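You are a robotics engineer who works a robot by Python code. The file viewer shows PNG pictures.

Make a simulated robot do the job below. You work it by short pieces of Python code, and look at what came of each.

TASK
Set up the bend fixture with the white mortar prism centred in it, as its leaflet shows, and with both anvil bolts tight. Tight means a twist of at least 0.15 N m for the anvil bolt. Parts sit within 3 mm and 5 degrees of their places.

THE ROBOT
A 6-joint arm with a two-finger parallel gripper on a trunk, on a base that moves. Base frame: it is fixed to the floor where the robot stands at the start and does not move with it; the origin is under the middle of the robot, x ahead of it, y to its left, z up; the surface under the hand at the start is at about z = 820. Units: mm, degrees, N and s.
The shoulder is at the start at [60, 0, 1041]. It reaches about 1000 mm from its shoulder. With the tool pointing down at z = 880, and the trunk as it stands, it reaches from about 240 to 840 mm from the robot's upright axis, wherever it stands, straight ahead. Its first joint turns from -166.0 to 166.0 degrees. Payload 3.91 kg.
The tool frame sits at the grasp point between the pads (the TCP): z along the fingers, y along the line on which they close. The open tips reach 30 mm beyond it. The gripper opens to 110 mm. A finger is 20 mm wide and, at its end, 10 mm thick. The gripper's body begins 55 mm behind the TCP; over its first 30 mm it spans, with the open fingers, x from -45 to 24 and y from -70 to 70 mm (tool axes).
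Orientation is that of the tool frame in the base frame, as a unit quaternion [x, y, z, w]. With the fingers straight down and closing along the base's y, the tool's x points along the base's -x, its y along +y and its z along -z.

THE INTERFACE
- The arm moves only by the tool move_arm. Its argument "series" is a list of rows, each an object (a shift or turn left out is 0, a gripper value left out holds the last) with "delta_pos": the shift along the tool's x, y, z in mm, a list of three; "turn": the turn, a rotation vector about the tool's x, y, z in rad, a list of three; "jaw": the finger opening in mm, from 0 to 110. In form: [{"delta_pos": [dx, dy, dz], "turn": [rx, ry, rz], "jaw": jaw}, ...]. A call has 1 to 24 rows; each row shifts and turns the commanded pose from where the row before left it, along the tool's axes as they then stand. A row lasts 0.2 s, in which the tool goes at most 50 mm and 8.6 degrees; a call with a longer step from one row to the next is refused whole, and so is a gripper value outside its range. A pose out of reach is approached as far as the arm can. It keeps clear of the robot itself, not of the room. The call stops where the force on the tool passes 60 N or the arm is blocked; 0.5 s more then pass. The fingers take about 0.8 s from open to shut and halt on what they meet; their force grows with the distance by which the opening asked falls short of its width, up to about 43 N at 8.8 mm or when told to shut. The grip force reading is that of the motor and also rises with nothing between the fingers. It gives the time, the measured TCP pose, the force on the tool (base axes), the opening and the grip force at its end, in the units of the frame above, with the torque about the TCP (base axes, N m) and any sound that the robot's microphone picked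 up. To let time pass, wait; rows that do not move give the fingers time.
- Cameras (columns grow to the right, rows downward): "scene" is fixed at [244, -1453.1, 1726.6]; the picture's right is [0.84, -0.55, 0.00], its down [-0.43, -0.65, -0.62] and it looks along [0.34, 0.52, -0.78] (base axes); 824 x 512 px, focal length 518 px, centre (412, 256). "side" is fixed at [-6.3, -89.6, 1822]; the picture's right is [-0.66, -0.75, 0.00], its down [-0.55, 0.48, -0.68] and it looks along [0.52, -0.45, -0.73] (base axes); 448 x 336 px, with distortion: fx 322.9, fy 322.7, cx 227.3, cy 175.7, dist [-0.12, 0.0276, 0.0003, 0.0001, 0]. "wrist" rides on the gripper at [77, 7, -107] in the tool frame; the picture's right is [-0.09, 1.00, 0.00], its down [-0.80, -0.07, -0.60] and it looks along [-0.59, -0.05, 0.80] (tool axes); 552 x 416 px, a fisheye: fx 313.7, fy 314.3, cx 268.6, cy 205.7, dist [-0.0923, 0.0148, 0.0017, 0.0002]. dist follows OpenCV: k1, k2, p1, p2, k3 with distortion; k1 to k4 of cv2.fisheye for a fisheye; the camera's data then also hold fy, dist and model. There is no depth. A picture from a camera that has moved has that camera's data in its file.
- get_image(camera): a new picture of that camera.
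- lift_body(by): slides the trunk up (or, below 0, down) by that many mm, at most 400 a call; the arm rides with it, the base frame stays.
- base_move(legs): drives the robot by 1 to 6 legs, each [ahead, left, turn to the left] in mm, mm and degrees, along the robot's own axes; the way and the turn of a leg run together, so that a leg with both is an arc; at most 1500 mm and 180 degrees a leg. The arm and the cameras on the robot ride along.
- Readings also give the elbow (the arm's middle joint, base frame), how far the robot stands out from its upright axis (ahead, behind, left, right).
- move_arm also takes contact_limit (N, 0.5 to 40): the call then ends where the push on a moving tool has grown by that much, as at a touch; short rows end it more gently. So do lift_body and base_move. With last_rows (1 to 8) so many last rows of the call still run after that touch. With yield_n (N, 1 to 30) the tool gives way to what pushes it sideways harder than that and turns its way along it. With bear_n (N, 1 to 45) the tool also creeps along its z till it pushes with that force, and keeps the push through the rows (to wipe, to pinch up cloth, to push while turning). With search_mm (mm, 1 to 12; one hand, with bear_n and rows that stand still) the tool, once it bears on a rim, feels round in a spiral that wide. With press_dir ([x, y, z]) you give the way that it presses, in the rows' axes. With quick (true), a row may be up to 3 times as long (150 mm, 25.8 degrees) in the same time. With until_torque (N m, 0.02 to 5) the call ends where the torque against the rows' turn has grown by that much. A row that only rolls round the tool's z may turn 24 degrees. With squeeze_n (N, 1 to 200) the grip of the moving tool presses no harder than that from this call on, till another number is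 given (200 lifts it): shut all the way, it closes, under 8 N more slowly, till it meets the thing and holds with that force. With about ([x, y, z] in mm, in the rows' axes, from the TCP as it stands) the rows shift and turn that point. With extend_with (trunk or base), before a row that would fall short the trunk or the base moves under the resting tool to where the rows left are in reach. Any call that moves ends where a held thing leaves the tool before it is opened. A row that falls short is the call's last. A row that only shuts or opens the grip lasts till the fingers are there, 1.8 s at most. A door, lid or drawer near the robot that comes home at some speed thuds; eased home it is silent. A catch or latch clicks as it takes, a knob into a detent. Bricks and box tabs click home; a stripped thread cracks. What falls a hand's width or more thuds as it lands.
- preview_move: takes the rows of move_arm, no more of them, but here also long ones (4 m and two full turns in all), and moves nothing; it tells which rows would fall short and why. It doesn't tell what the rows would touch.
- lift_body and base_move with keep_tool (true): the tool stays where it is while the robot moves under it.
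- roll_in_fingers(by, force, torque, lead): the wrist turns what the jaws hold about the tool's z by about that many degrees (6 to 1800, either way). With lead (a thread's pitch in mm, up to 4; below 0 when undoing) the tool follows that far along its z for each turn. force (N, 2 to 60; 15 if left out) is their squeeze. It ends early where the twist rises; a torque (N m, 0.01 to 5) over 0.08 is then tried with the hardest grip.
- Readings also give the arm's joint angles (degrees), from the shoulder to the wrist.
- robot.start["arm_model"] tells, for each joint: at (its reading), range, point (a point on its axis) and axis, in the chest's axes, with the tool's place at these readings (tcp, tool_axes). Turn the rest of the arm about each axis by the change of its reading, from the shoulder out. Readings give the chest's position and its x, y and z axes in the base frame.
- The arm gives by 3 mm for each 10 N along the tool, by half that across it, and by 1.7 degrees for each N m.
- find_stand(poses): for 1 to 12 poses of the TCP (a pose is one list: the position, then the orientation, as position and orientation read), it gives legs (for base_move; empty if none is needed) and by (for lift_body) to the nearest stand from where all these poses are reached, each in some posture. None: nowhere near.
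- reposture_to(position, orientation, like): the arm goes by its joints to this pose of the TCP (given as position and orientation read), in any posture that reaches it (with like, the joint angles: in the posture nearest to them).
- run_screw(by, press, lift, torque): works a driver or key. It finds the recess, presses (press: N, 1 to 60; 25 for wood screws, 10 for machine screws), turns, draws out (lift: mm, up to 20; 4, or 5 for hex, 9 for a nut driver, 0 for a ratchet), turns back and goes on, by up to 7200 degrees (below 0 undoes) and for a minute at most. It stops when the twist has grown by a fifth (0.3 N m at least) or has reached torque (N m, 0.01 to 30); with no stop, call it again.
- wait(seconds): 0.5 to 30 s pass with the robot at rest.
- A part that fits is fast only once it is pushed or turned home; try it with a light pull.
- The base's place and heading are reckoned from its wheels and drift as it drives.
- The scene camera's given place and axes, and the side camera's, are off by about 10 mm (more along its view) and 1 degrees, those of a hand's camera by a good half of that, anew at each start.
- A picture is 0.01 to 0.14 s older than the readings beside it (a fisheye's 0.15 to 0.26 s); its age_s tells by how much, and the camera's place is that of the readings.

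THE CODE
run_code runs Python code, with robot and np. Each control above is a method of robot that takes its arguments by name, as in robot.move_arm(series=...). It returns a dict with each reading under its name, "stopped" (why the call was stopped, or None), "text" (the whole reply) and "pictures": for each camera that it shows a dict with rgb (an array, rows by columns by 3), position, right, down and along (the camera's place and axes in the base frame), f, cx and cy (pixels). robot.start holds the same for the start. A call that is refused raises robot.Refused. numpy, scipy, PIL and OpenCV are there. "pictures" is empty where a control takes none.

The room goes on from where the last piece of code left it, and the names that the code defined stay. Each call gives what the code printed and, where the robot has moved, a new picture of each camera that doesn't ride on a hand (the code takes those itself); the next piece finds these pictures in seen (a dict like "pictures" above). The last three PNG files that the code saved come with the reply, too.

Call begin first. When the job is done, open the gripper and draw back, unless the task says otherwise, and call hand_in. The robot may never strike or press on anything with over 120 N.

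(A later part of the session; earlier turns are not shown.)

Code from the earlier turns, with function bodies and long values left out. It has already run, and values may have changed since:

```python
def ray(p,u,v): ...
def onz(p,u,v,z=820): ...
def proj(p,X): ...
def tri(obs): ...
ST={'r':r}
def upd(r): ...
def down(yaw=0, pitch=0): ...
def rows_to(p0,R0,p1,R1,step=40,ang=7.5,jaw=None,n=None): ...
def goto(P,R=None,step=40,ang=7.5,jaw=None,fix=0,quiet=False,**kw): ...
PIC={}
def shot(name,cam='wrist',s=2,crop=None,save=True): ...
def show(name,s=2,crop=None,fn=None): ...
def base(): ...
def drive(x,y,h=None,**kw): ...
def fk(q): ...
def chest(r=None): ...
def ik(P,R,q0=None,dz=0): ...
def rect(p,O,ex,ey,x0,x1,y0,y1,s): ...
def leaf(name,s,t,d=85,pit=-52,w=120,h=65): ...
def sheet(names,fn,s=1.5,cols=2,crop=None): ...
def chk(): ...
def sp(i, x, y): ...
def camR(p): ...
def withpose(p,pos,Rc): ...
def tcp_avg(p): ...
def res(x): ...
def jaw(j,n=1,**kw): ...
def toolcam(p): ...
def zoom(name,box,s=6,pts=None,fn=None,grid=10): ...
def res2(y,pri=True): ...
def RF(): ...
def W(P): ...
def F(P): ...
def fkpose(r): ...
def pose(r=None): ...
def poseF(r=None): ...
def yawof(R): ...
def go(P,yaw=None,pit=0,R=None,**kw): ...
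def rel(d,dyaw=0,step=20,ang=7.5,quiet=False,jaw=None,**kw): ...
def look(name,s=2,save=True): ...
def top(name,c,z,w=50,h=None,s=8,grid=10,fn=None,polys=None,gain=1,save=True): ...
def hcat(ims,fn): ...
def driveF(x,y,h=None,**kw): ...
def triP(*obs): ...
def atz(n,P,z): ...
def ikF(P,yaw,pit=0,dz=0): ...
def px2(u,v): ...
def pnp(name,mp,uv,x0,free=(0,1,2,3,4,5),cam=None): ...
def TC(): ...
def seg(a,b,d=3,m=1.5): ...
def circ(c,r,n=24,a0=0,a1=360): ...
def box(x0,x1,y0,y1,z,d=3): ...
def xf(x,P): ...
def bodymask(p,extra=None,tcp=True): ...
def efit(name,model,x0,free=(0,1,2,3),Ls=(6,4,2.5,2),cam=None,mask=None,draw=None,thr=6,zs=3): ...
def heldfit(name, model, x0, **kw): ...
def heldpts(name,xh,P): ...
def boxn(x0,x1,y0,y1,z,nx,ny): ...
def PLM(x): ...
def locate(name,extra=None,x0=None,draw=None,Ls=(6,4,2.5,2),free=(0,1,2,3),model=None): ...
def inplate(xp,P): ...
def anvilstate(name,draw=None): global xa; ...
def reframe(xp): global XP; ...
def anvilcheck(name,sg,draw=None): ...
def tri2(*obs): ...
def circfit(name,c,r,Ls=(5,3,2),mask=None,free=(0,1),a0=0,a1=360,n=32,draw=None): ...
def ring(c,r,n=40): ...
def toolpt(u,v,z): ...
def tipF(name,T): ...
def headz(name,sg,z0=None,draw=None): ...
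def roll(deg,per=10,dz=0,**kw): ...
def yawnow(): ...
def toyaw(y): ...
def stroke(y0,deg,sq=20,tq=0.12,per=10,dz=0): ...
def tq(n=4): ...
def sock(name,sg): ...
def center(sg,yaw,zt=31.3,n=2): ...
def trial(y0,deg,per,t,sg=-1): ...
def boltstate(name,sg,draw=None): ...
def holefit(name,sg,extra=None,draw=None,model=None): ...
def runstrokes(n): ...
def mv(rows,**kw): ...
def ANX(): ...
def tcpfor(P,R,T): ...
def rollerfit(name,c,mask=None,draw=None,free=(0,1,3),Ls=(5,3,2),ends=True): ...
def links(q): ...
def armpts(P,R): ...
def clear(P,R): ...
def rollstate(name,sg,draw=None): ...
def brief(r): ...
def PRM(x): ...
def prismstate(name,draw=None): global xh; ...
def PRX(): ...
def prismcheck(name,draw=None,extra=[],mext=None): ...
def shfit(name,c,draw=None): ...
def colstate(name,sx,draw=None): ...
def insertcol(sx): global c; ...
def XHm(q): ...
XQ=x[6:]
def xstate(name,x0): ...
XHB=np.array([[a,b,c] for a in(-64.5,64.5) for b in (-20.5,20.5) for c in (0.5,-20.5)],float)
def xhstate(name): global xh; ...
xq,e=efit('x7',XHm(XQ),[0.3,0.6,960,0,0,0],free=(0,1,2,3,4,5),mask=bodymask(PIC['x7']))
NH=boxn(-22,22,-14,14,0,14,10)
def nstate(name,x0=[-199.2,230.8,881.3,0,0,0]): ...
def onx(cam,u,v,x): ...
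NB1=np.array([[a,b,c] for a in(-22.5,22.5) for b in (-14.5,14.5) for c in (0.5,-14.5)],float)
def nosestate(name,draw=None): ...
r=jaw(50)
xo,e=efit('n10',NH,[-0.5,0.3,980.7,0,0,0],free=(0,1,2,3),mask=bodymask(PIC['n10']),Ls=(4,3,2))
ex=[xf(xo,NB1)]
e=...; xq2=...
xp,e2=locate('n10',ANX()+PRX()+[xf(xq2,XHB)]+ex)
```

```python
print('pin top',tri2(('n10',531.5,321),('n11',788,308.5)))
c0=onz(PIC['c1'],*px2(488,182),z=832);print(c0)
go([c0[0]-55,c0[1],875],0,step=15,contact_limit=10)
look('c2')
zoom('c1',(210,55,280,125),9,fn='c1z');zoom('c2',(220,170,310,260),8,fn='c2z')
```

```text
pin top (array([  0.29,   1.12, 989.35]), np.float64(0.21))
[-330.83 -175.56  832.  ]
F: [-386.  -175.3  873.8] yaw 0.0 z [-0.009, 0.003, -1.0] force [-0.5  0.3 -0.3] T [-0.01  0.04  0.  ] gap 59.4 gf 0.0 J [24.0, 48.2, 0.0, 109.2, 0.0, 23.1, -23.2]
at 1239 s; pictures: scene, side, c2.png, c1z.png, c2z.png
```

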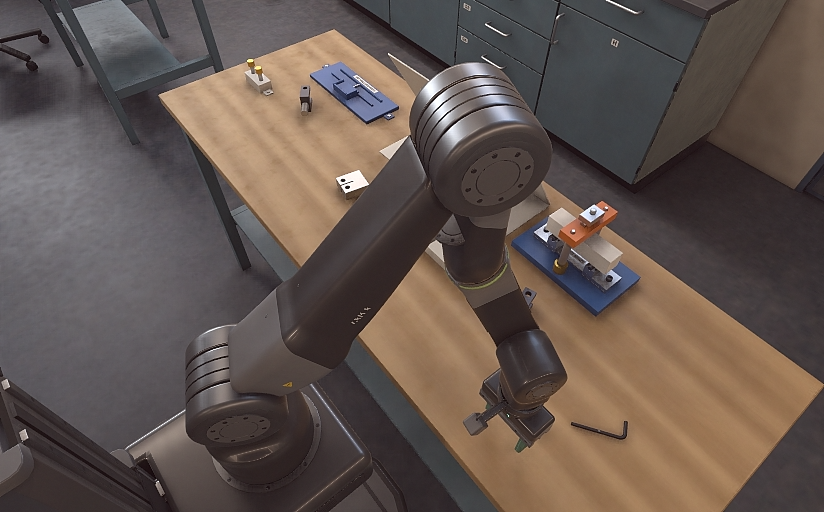

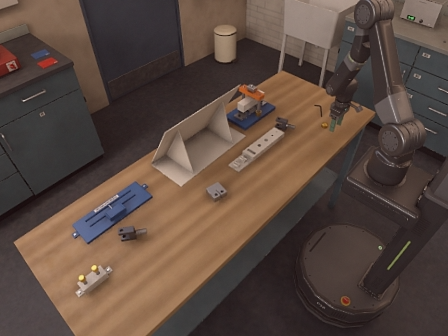

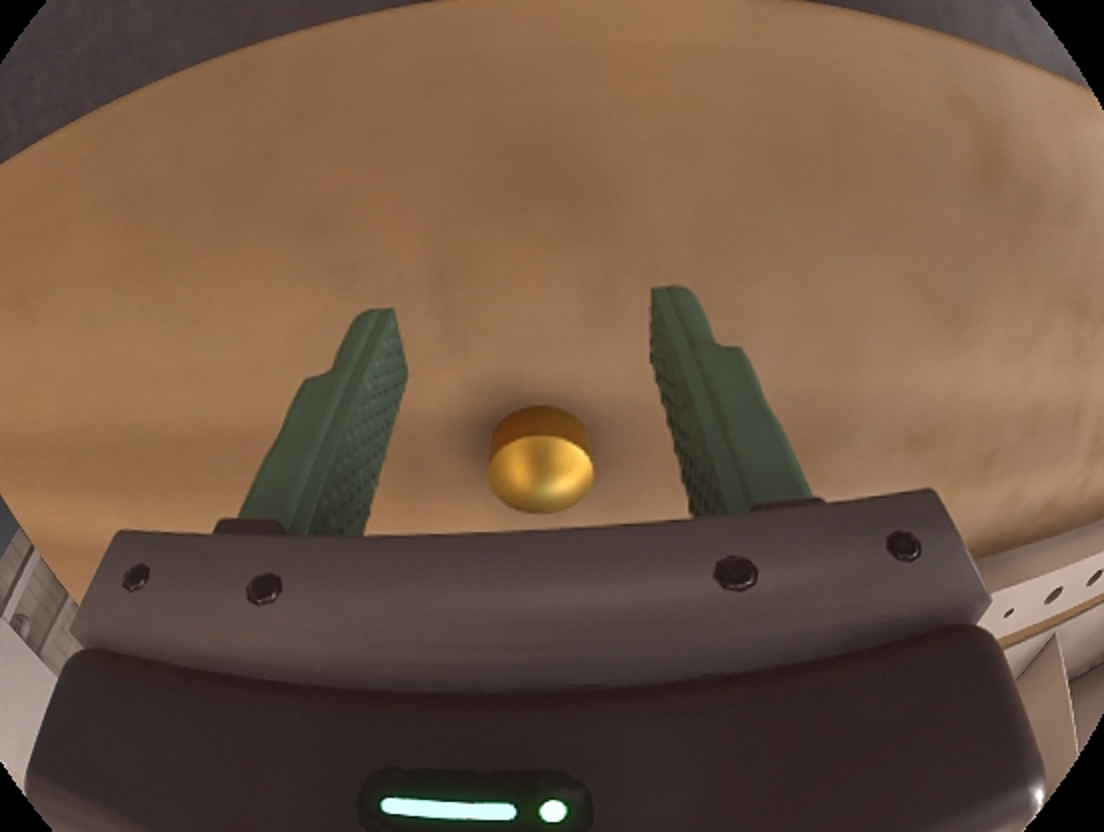

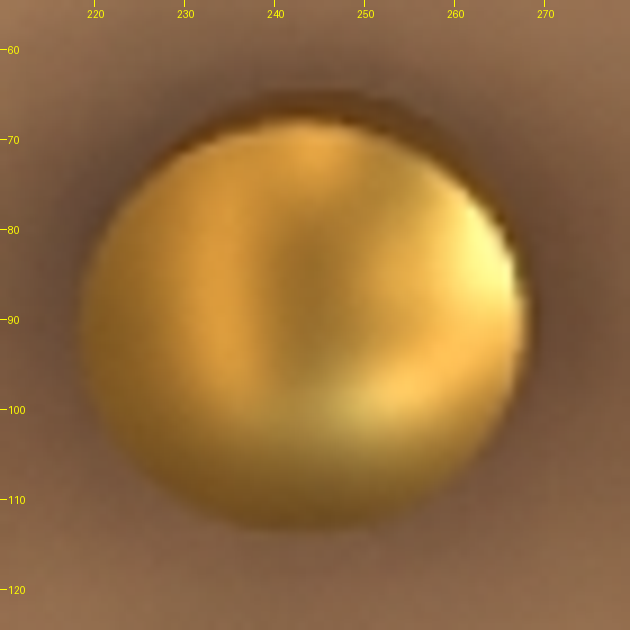

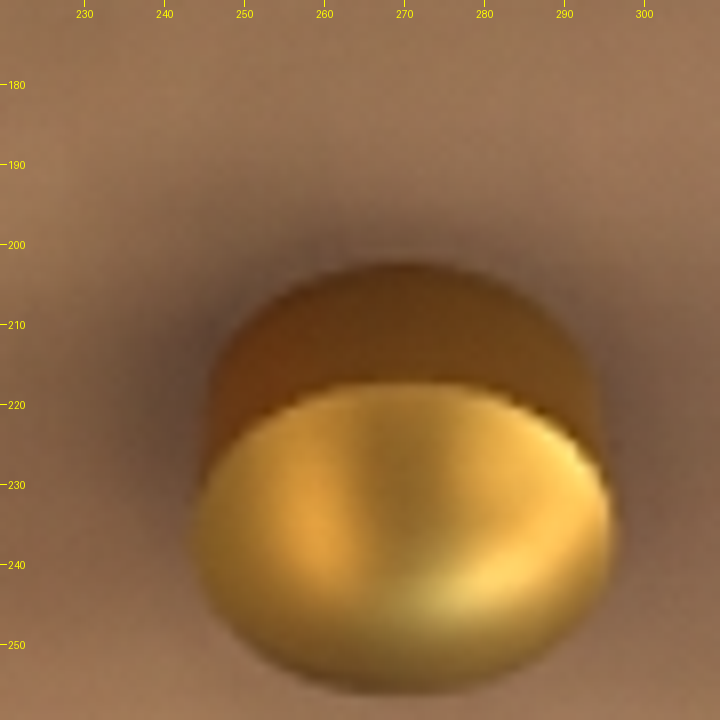

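```python
for z in (830,832,834,836):
    a,e=efit('c1',lambda x:circ((0,0,0),x[6],32),[c0[0],c0[1],z,0,0,0,16],free=(0,1,6),Ls=(3,2))
    b,e2=efit('c2',lambda x:circ((0,0,0),x[6],24,70,290),[a[0],a[1],z,0,0,0,a[6]],free=(0,1,6),Ls=(5,3,2))
    print(z,a.round(2),e,b.round(2),e2)
print(onx(PIC['c2'],270,202.3,-347).round(1),onx(PIC['c2'],270,217,-347).round(1),onz(PIC['c2'],270,202.3,z=818.7).round(1))
```

```text
830 [-329.93 -176.46  830.      0.      0.      0.     16.28] (32, 0.1, 0.94) [-328.02 -175.96  830.      0.      0.      0.     16.25] (24, 0.15, 1.0)
832 [-330.46 -176.23  832.      0.      0.      0.     16.12] (32, 0.09, 0.94) [-329.79 -175.82  832.      0.      0.      0.     16.03] (24, 0.15, 1.0)
834 [-330.98 -176.01  834.      0.      0.      0.     15.96] (32, 0.09, 0.94) [-331.55 -175.68  834.      0.      0.      0.     15.8 ] (24, 0.15, 1.0)
836 [-331.5  -175.79  836.      0.      0.      0.     15.8 ] (32, 0.09, 0.97) [-333.32 -175.54  836.      0.      0.      0.     15.58] (24, 0.15, 1.0)
[-347.  -174.3  818.7] [-347.  -174.4  833.4] [-347.  -174.3  818.7]
at 1239 s; pictures: none, as the robot has not moved
```

```python
go([-386,-176,890],0,step=10,jaw=48)
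go([-330.8,-176,885],0,step=12)
CR=circ((0,0,0),16,28,50,310)
def cstate(name):
    look(name,save=False);P,R=PIC[name]['tcp']
    x,e=efit(name,CR,[-330.8,-176,833,0,0,0],free=(0,1),mask=bodymask(PIC[name]),Ls=(4,3,2));print('cap',x[:3].round(2),e,'tcp',P.round(1));return x,P
x,P=cstate('c3')
rel([x[0]-P[0],x[1]-P[1],862-P[2]],step=4,contact_limit=6)
x,P=cstate('c3')
rel([x[0]-P[0],x[1]-P[1],851.8-P[2]],step=2,contact_limit=5)
x,P=cstate('c3');show('c3',2)
```

```text
F: [-386.1 -175.6  890.4] yaw 0.0 z [-0.001, -0.0, -1.0] force [0.2 0.6 0.2] T [ 0.01 -0.02 -0.02] gap 47.3 gf 0.0 J [24.0, 45.6, 0.0, 109.6, -0.2, 24.8, -23.0]   
F: [-331.5 -176.8  885.7] yaw -0.3 z [0.004, 0.001, -1.0] force [-0.7  0.2  0.1] T [ 0.02 -0.    0.01] gap 47.3 gf 0.1 J [21.4, 48.6, 0.0, 101.4, 0.2, 29.8, -20.4]   
cap [-331.71 -175.27  833.  ] (28, 0.12, 1.0) tcp [-331.5 -176.8  885.3]
F: [-330.  -175.2  863.5] yaw -0.3 z [0.004, 0.001, -1.0] force [-0.5  0.5 -0.5] T [-0.   -0.03 -0.03] gap 47.3 gf 0.0 J [21.2, 51.7, 0.0, 101.2, 0.2, 26.9, -20.2]   
cap [-330.97 -175.2   833.  ] (28, 0.11, 0.96) tcp [-330.1 -175.2  863. ]
F: [-331.1 -175.2  851.7] yaw -0.2 z [0.004, 0.001, -1.0] force [-1.7  0.5 -0.7] T [ 0.01 -0.02  0.  ] gap 47.3 gf 0.1 J [21.1, 53.3, 0.0, 101.2, 0.2, 25.3, -20.2]   
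cap [-331.07 -175.62  833.  ] (28, 0.12, 1.0) tcp [-331.6 -175.   851.6]
at 1246 s; pictures: scene, side, c3.png
```

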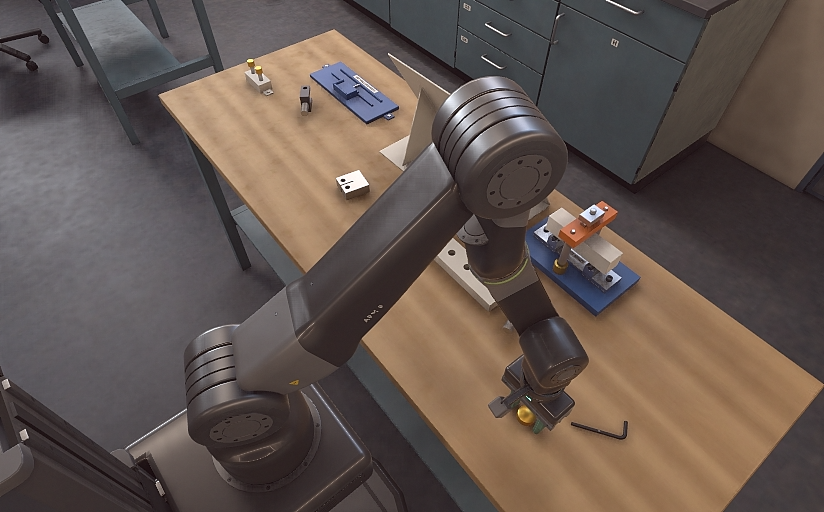

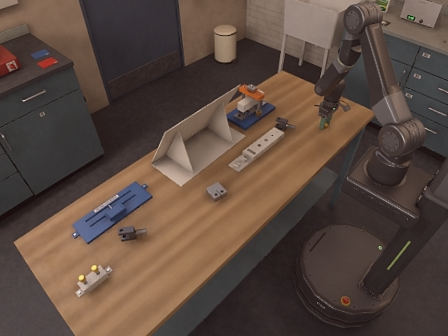

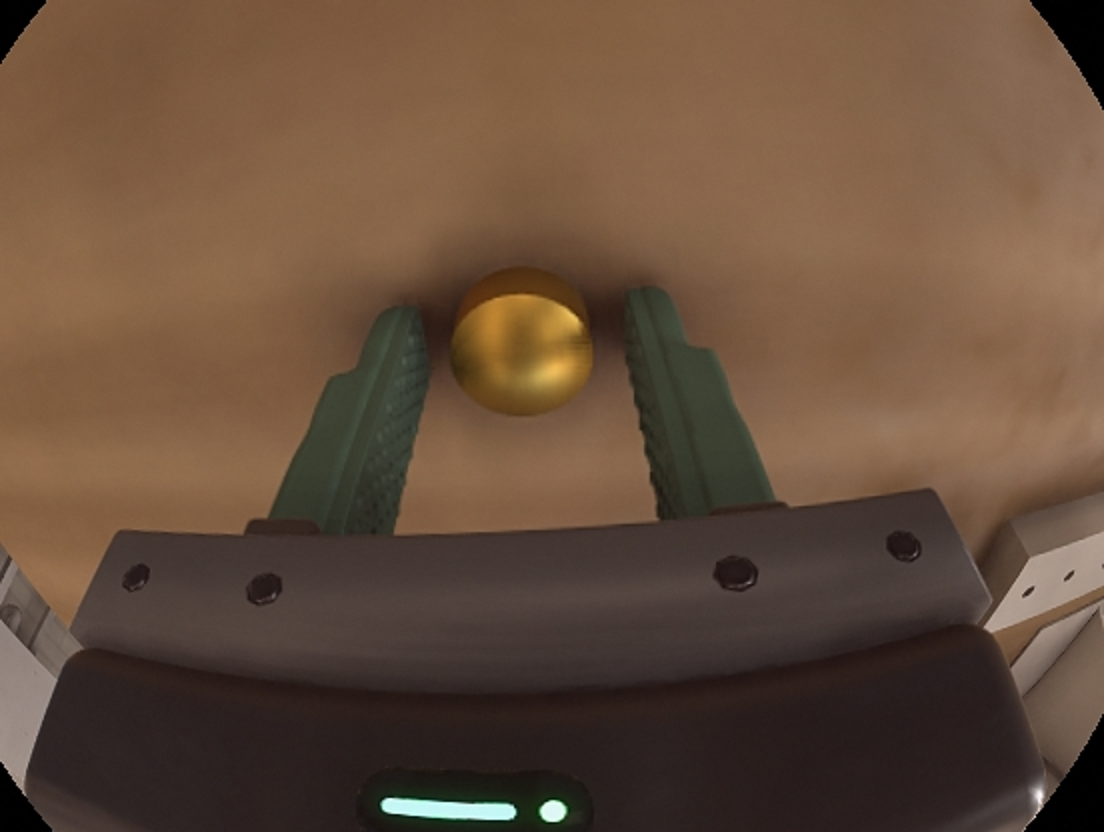

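```python
r=jaw(0,squeeze_n=25);brief(r)
rel([0,0,20],step=3,contact_limit=12)
rel([0,0,60],step=15)
look('c4')
CM=np.vstack([circ((0,0,0),16,28,50,310),circ((0,0,-14.3),16,12,125,235)])
xc,e=heldfit('c4',CM,[0.3,0,-18.5,0,0,0],free=(0,1),Ls=(4,3,2),draw='cf',zs=6);print(xc.round(2),e)
print(heldfit('c4',CM,xc,free=(0,1,2,4),Ls=(3,2)))
```

```text
F: [-331.  -174.6  850.5] yaw -0.2 z [0.005, -0.0, -1.0] force [-0.1 -0.3  0.6] T [-0.01  0.04  0.01] gap 31.3 gf 24.8 J [21.1, 53.4, 0.0, 101.3, 0.1, 25.0, -20.1]   ['mean force: [0.0, -0.09, 0.17]']
F: [-332.  -174.9  871.5] yaw -0.3 z [0.005, -0.0, -1.0] force [-0.2 -0.2 -1.7] T [-0.02  0.    0.02] gap 31.2 gf 23.3 J [21.1, 50.5, 0.0, 101.7, 0.1, 27.5, -20.0]   
F: [-332.2 -176.1  931.6] yaw -0.2 z [0.006, -0.001, -1.0] force [ 0.5  0.3 -1. ] T [0.01 0.01 0.02] gap 31.2 gf 24.1 J [21.3, 42.4, 0.0, 101.7, 0.1, 35.5, -20.3]   
[  0.9   -0.08 -18.5    0.     0.     0.  ] (39, 0.47, 0.79)
(array([  0.04,  -0.02, -16.66,   0.  ,   1.58,   0.  ]), (40, 0.13, 0.93))
at 1250 s; pictures: scene, side, c4.png, cf.png
```

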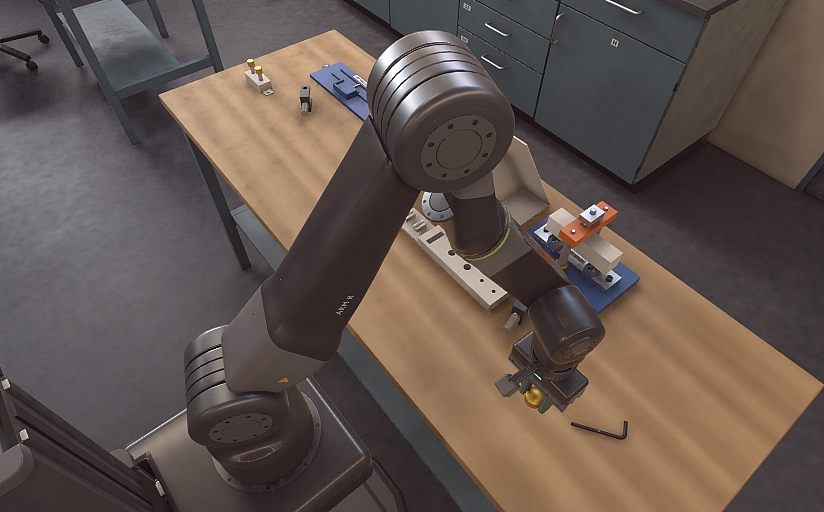

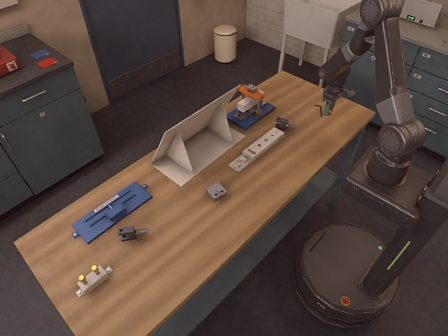

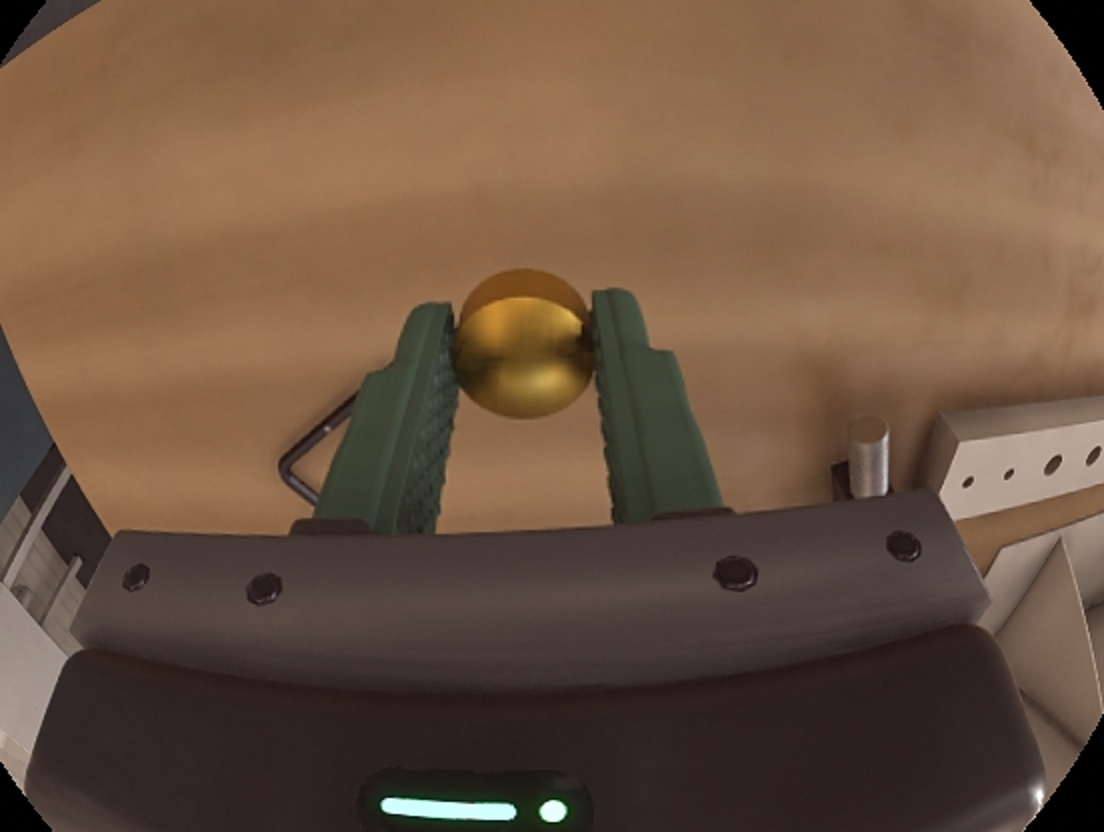

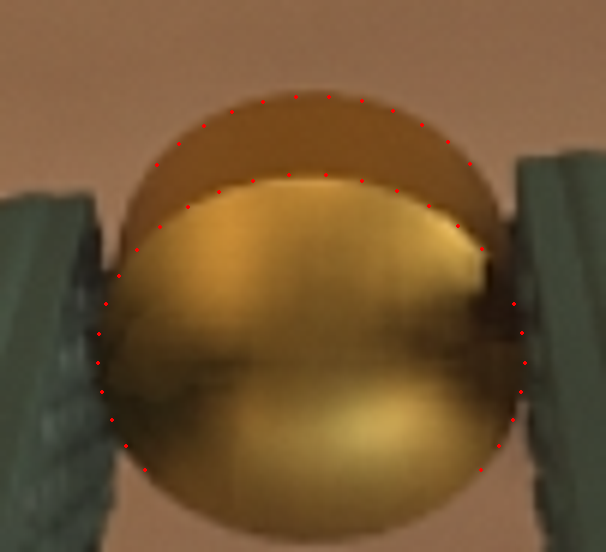

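```python
xc=np.array([0.2,-0.05,-17,0,0,0.])
go([-300,-160,1055],0,step=25)
go([-100,-30,1060],0,step=25)
go([0,1,1045],0,step=15)
CB=np.array([[16.5*np.cos(a),16.5*np.sin(a),z] for a in np.linspace(0,6.28,16) for z in (4,-15.5)])
NB3=np.array([[a,b,c] for a in(-23,23) for b in (-14.5,14.5) for c in (21,0)],float)
def capstate(name,draw=None):
    look(name,save=False)
    ex=[heldpts(name,xc,CB),xf(np.r_[xq[:3],0,0,0],NB3)]
    xq2,e=efit(name,XHm(XQ),xq,free=(0,1,2,3),mask=bodymask(PIC[name],ex),draw=draw)
    B=inplate(xq2,heldpts(name,xc,[[0,0,-14.8]])[0])
    print('xhead',xq2.round(2),e,'cap bottom in xhead',B.round(2).tolist());return B
B=capstate('c5');show('c5',2)
# pin top relative to crosshead in n10
print(inplate(xq2,onz(PIC['n10'],*px2(531.5,321),z=990)))
```

```text
F: [-302.  -159.9 1056.4] yaw 0.2 z [0.003, -0.001, -1.0] force [ 1.4 -0.3 -1.3] T [-0.03 -0.01 -0.02] gap 31.2 gf 24.9 J [17.9, 30.2, 0.0, 93.7, 0.0, 55.9, -17.3]   
F: [ -95.9  -28.7 1058.7] yaw 0.2 z [0.003, -0.002, -1.0] force [-0.6 -0.5 -1.6] T [ 0.01 -0.    0.02] gap 31.2 gf 24.8 J [0.5, 48.0, 0.0, 61.5, -0.1, 70.2, 0.2]   
F: [  -1.1   -2.  1045.7] yaw -0.3 z [-0.004, 0.004, -1.0] force [-0.2 -0.3 -0.6] T [-0.02 -0.02  0.01] gap 31.2 gf 24.4 J [-1.5, 61.6, 0.0, 36.9, 0.2, 81.6, 2.6]   
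xhead [ -0.41   0.91 960.65  -0.39   0.     0.  ] (61, 0.21, 0.85) cap bottom in xhead [-0.18, -1.5, 53.58]
[ 0.35  0.07 29.66]
at 1257 s; pictures: scene, side, c5.png
```

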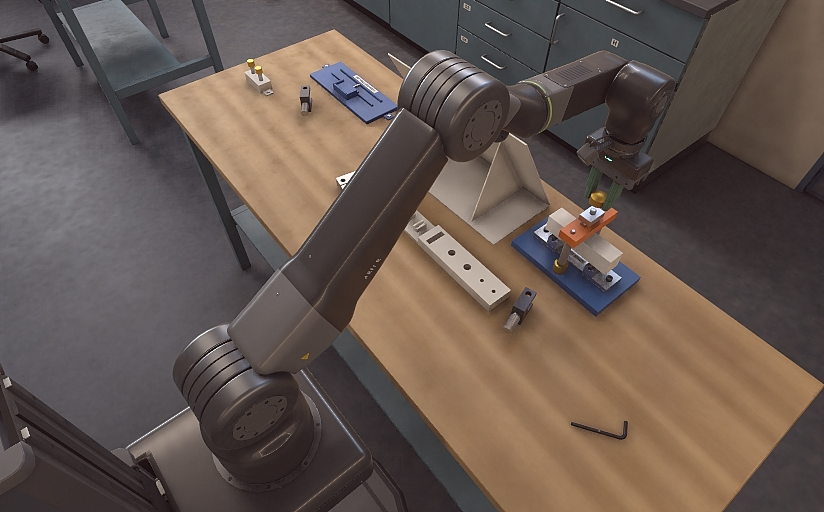

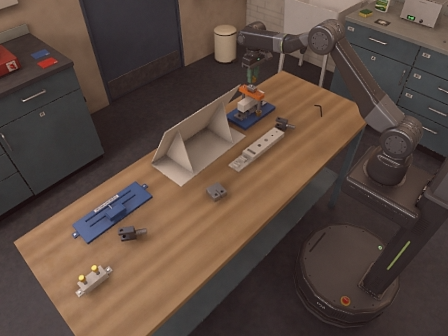

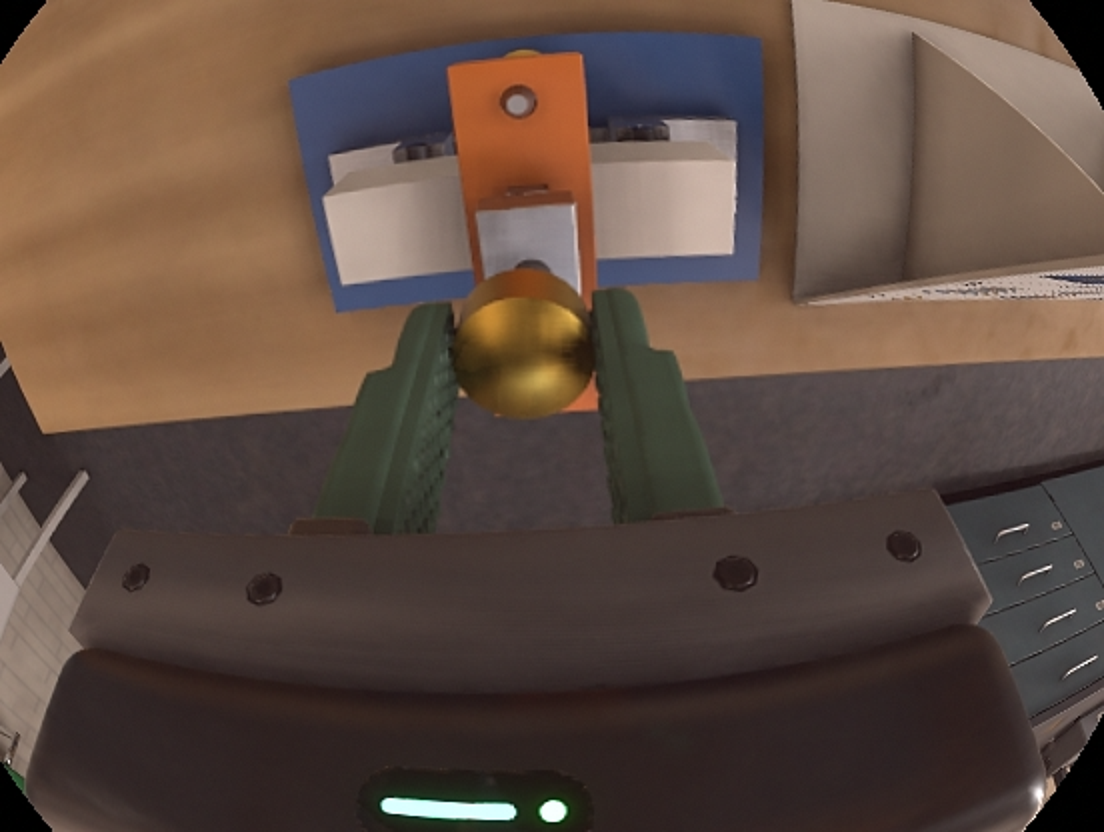

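```python
rel([0.2-B[0],-B[1],35-B[2]],step=4,contact_limit=5)
B=capstate('c5')
if abs(B[0]-.2)>1 or abs(B[1])>1:
    rel([0.2-B[0],-B[1],32.5-B[2]],step=1,contact_limit=4);B=capstate('c5')
r=rel([(0.2-B[0])*.7,-B[1]*.7,23-B[2]],step=1.2,contact_limit=5);print(r['stopped'])
B=capstate('c5');brief(ST['r']);show('c5',2)
```

```text
F: [  -1.3    2.7 1027.9] yaw -0.3 z [-0.003, 0.004, -1.0] force [ 0.9  0.4 -1.1] T [-0.02  0.02 -0.01] gap 31.2 gf 24.1 J [-1.8, 62.5, 0.0, 38.1, 0.2, 79.5, 2.9]   
xhead [ -0.86   0.45 961.17  -0.33   0.     0.  ] (69, 0.21, 0.84) cap bottom in xhead [-0.41, 1.86, 35.02]
F: [  -0.2   -0.2 1024.8] yaw -0.3 z [-0.004, 0.004, -1.0] force [0.2 0.6 0.1] T [-0.02  0.    0.01] gap 31.2 gf 24.2 J [-1.6, 62.9, 0.0, 37.7, 0.2, 79.5, 2.7]   
xhead [ -1.16   0.25 960.51  -0.42   0.     0.  ] (67, 0.19, 0.84) cap bottom in xhead [0.97, -0.71, 32.42]
F: [  -1.1    1.4 1015.5] yaw -0.3 z [-0.003, 0.004, -1.0] force [ 2.4  0.6 -1.1] T [ 0.05 -0.07  0.  ] gap 31.2 gf 25.0 J [-1.7, 63.1, 0.0, 38.8, 0.2, 78.1, 2.8]   
None
xhead [ -1.39   1.42 960.59  -0.18   0.     0.  ] (77, 0.26, 0.77) cap bottom in xhead [0.16, -0.06, 22.81]
F: [  -1.1    1.3 1015.4] yaw -0.3 z [-0.003, 0.004, -1.0] force [ 1.6  1.  -0.5] T [ 0.03 -0.05 -0.03] gap 31.2 gf 24.4 J [-1.7, 63.1, 0.0, 38.8, 0.2, 78.1, 2.8]   ['mean force: [1.89, 0.8, -0.73]']
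at 1263 s; pictures: scene, side, c5.png
```

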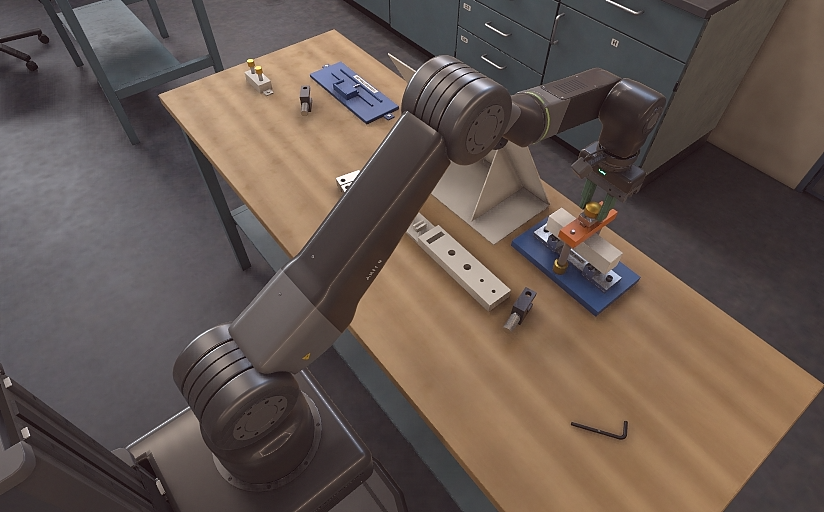

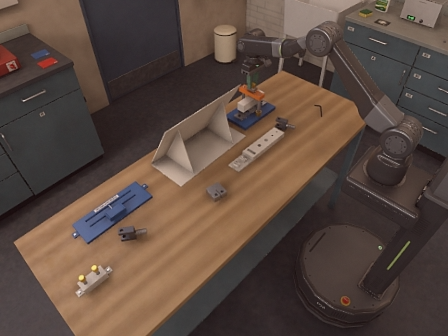

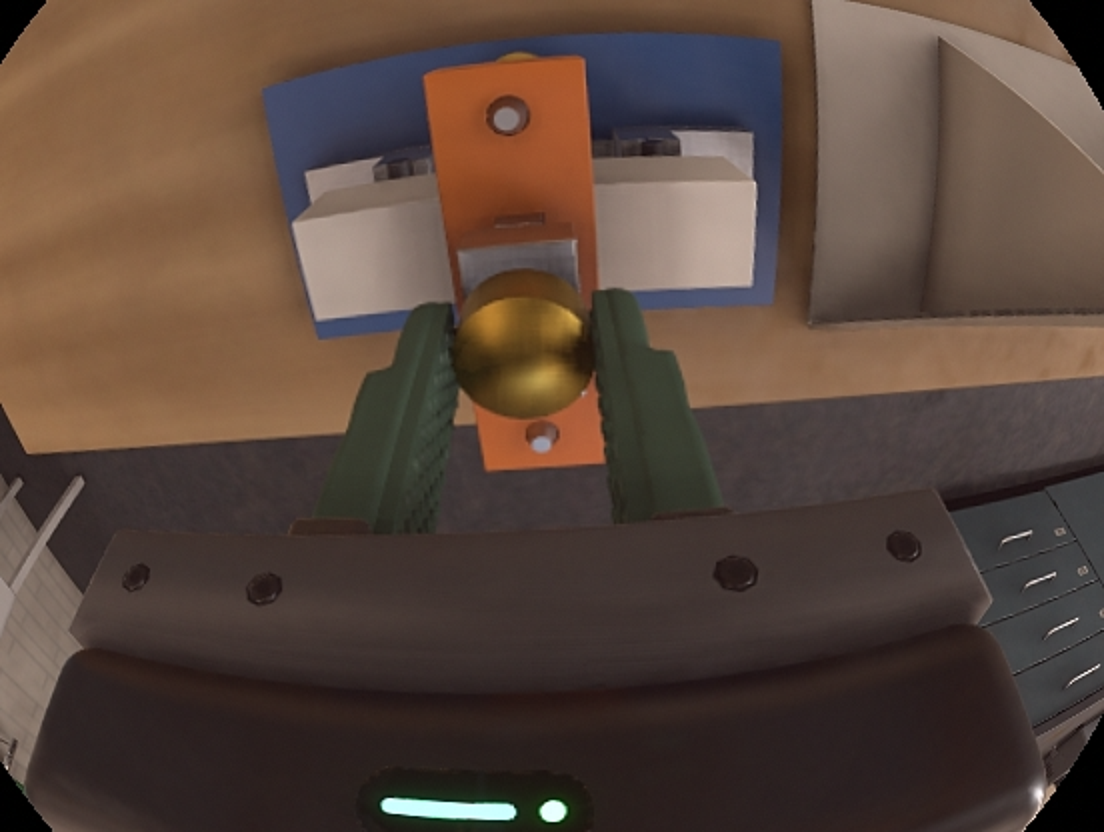

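```python
r=rel([1.0,0,-5],step=0.8,contact_limit=5);print(r['stopped'])
B=capstate('c5');brief(ST['r'])
```

```text
F: [  -1.2    0.5 1013.9] yaw -0.3 z [-0.003, 0.004, -1.0] force [ 1.3 -0.2 -0.1] T [-0.01 -0.06  0.02] gap 31.2 gf 24.3 J [-1.6, 63.3, 0.0, 38.7, 0.2, 78.0, 2.7] STOP: stopped in row 7: the force on the tool changed by as much as was aske 
stopped in row 7: the force on the tool changed by as much as was asked; the commanded pose now lies on the row's line, as far along as the tool got
xhead [ -1.34   1.04 960.73  -0.1    0.     0.  ] (77, 0.24, 0.77) cap bottom in xhead [-0.24, -0.05, 21.93]
F: [  -1.2    1.2 1015.1] yaw -0.3 z [-0.001, 0.004, -1.0] force [ 1.5 -0.9  0.3] T [-0.04 -0.09 -0.03] gap 31.2 gf 24.1 J [-1.7, 63.1, 0.0, 39.0, 0.2, 77.8, 2.8]   ['mean force: [1.47, -0.41, 0.43]']
at 1266 s; pictures: scene, side
```

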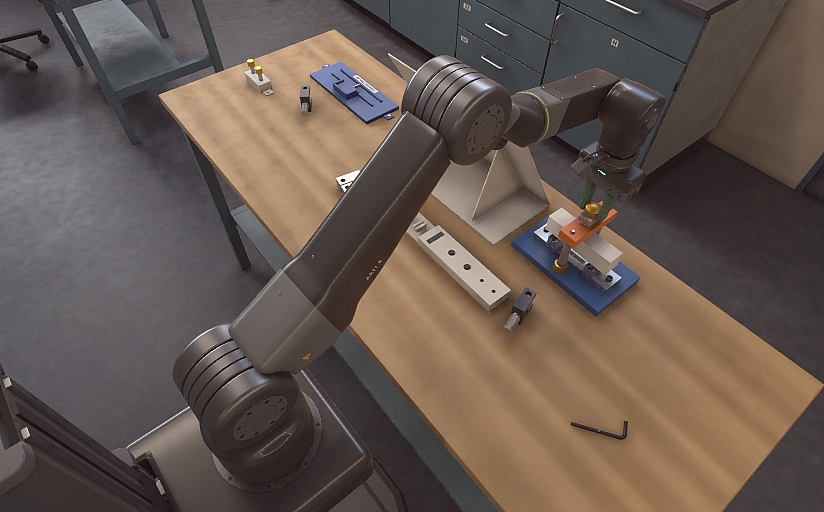

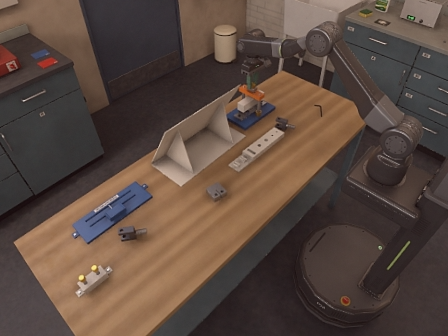

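```python
r=rel([1.8,-0.9,-1.5],step=0.5,contact_limit=6);print(r['stopped'])
B=capstate('c5');brief(ST['r'])
P,R=PIC['c5']['tcp']
ex=[heldpts('c5',xc,CB),xf(np.r_[xq[:3],0,0,0],NB3)]
xq2,e=efit('c5',XHm(XQ),xq,free=(0,1,2,3),mask=bodymask(PIC['c5'],ex))
xp,e2=locate('c5',ANX()+PRX()+[xf(xq2,XHB)]+ex);print(xp.round(2),e2,inplate(xp,xq2[:3]),inplate(xp,heldpts('c5',xc,[[0,0,-14.8]])[0]))
```

```text
F: [  -0.4    0.7 1013.3] yaw -0.3 z [-0.002, 0.004, -1.0] force [-0.3 -0.6  1.8] T [-0.02  0.   -0.02] gap 31.2 gf 24.3 J [-1.6, 63.4, 0.0, 38.5, 0.2, 78.1, 2.8]   
None
xhead [ -1.13   0.88 960.47  -0.1    0.     0.  ] (78, 0.25, 0.78) cap bottom in xhead [0.6, -0.45, 21.16]
F: [  -0.3    0.7 1013.3] yaw -0.3 z [-0.002, 0.004, -1.0] force [-0.6  0.8  2.2] T [-0.02 -0.04  0.01] gap 31.2 gf 25.0 J [-1.6, 63.4, 0.0, 38.5, 0.2, 78.1, 2.8]   ['mean force: [0.35, -0.22, 2.46]']
[ -0.22   0.39 839.45  -0.03   0.     0.  ] (111, 0.08, 1.0) [ -0.91   0.49 121.02] [ -0.31   0.04 142.17]
at 1267 s; pictures: scene, side
```

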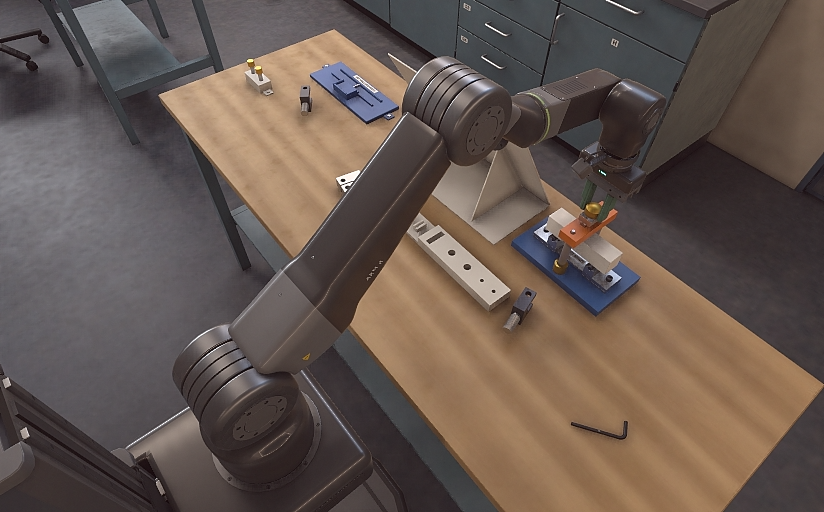

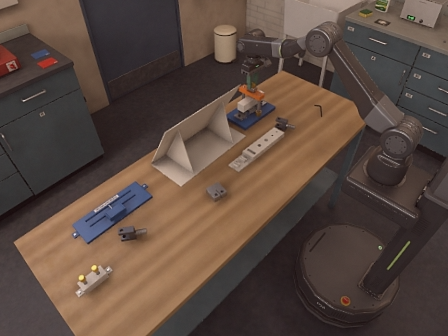

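```python
r=jaw(56);brief(r)
rel([0,0,45],step=8,contact_limit=8)
go([-10,0,1065],0,step=15,jaw=100)
look('f1')
go([-120,0,1065],0,step=20)
go([-120,0,1005],0,step=15,contact_limit=8)
look('f2')
```

```text
F: [  -0.5    0.3 1012.8] yaw -0.3 z [-0.003, 0.004, -1.0] force [-0.6  1.   0.8] T [0.01 0.02 0.  ] gap 56.4 gf 0.0 J [-1.6, 63.5, 0.0, 38.5, 0.2, 78.1, 2.7]   ['mean force: [-0.27, -0.21, 0.96]']
F: [  -0.4    0.2 1056.5] yaw -0.3 z [-0.004, 0.004, -1.0] force [ 0.7 -0.8 -0.5] T [-0.04 -0.02  0.03] gap 56.4 gf 0.0 J [-1.6, 61.5, 0.0, 35.4, 0.2, 83.3, 2.7]   
F: [  -8.9   -0.  1066.4] yaw 0.2 z [0.0, 0.001, -1.0] force [-0.3 -0.9 -0.7] T [0.   0.02 0.05] gap 99.4 gf 0.0 J [-1.7, 59.4, 0.0, 38.0, 0.0, 82.5, 2.3]   
F: [-119.3   -0.4 1065.5] yaw -0.4 z [0.003, 0.0, -1.0] force [ 0.2 -0.6 -0.3] T [-0.04 -0.01  0.  ] gap 99.4 gf 0.1 J [-2.1, 44.7, 0.0, 66.5, 0.0, 68.6, 3.3]   
F: [-120.8   -0.3 1005.1] yaw 0.0 z [-0.001, -0.001, -1.0] force [0.6 0.5 0.2] T [0.   0.   0.01] gap 99.4 gf 0.0 J [-2.1, 48.9, 0.0, 69.6, 0.0, 61.5, 2.9]
at 1277 s; pictures: scene, side, f1.png, f2.png
```

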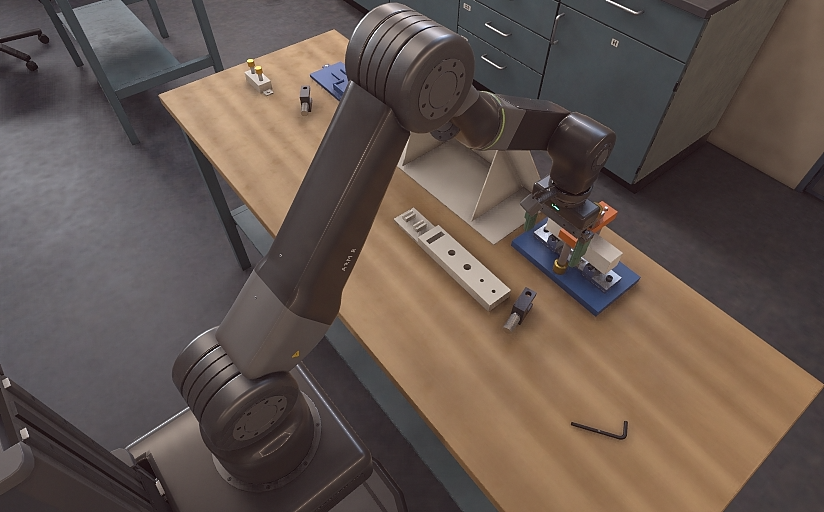

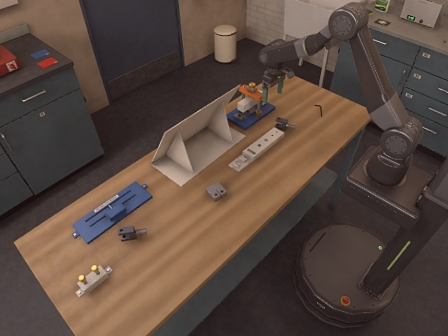

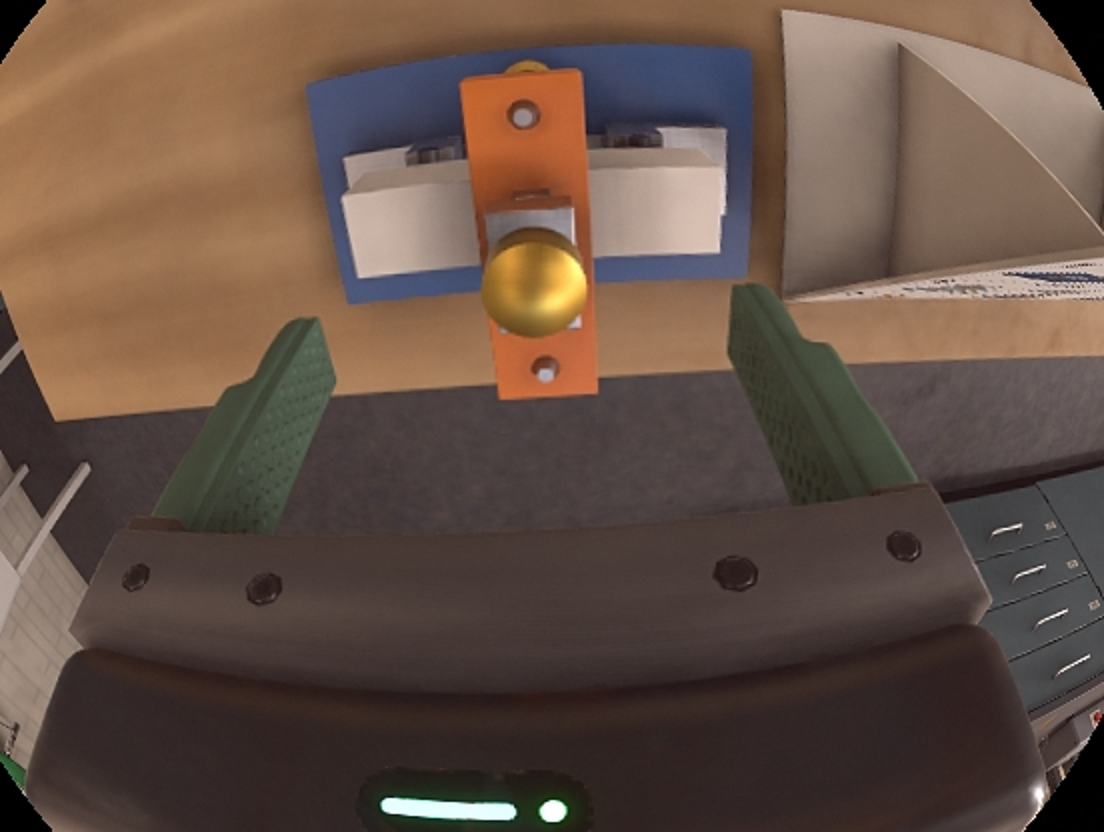

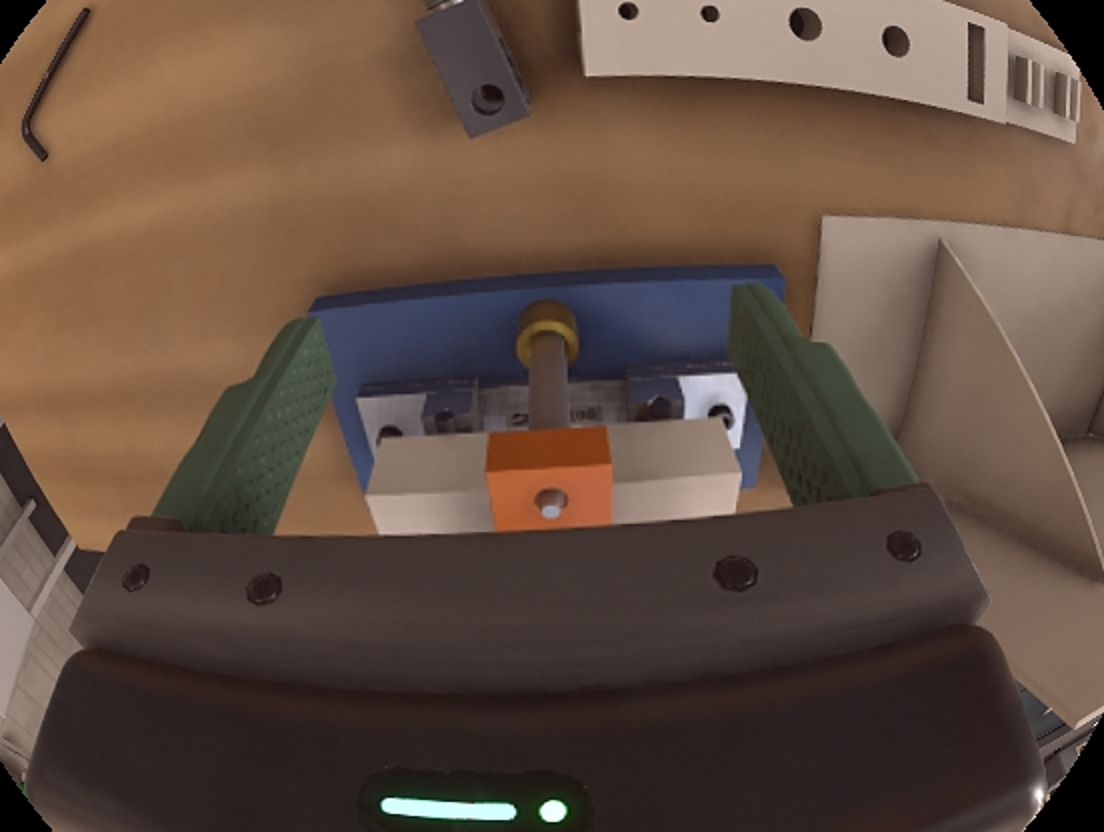

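```python
n='f1'
ex=[xf(np.r_[0,0.5,995,0,0,0],CB),xf(np.r_[0,0.5,960,0,0,0],NB3)]
xq2,e=efit(n,XHm(XQ),xq,free=(0,1,2,3),mask=bodymask(PIC[n],ex))
xp,e2=locate(n,ANX()+PRX()+[xf(xq2,XHB)]+ex);print('plate',xp.round(2),e2,'xhead',inplate(xp,xq2[:3]),xq2[3]-xp[3])
x,e=efit(n,CR,[0,0.5,995,0,0,0],free=(0,1),Ls=(4,3,2));print('cap',inplate(xp,x[:3]),e)
for P,y,pt in [([-170,-30,990],0,35),([-170,-30,990],0,-35),([-130,-130,990],45,35),([-130,-130,990],45,-35)]:
    R=down(y,pt);print(P,y,pt,R.apply([0,0,1]).round(2),clear(np.array(P,float),R))
```

```text
plate [ -0.43   0.72 839.77   0.03   0.     0.  ] (138, 0.08, 1.0) xhead [ -1.25   0.63 121.73] -0.0891952540187474
cap [  0.36   0.21 155.23] (28, 0.16, 0.96)
[-170, -30, 990] 0 35 [-0.57  0.   -0.82] (76, array([ 1., 61.,  0., 54.,  0., 99.,  0.]), np.float64(0.0))
[-170, -30, 990] 0 -35 [ 0.57  0.   -0.82] (154, array([  1.,  40.,   0., 102.,  -1.,   3.,   1.]), np.float64(0.0))
[-130, -130, 990] 45 35 [-0.41 -0.41 -0.82] (103, array([  3.,  62.,   0.,  56., -25.,  87., -40.]), np.float64(0.0))
[-130, -130, 990] 45 -35 [ 0.41  0.41 -0.82] (254, array([ 22.,  49.,   0.,  72.,  42.,  52., -92.]), np.float64(0.0))
at 1277 s; pictures: none, as the robot has not moved
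```

```python
go([-150,-110,1050],45,step=20,contact_limit=12)
go([-105,-105,1015],45,-32,step=15,contact_limit=12)
look('f3')
uv=proj(PIC['f3'],np.array([[0,0,930.]]))[0];u,v=int(uv[0]),int(uv[1])
zoom('f3',(max(0,u-110),max(0,v-120),u+110,v+100),5,fn='z',grid=0)
```

```text
F: [-152.3 -109.  1050.5] yaw 44.8 z [-0.006, 0.002, -1.0] force [-0.  -0.1  0.2] T [-0.01  0.    0.01] gap 99.4 gf 0.1 J [8.8, 44.1, 0.0, 70.3, 0.0, 65.9, -52.8]   
F: [-102.5 -104.3 1014.1] yaw 45.1 z [0.377, 0.371, -0.849] force [0.2 0.4 0.1] T [-0.   -0.03  0.01] gap 99.4 gf 0.1 J [17.6, 48.0, 0.0, 69.2, 36.1, 52.1, -82.0]
at 1287 s; pictures: scene, side, f3.png, z.png
```

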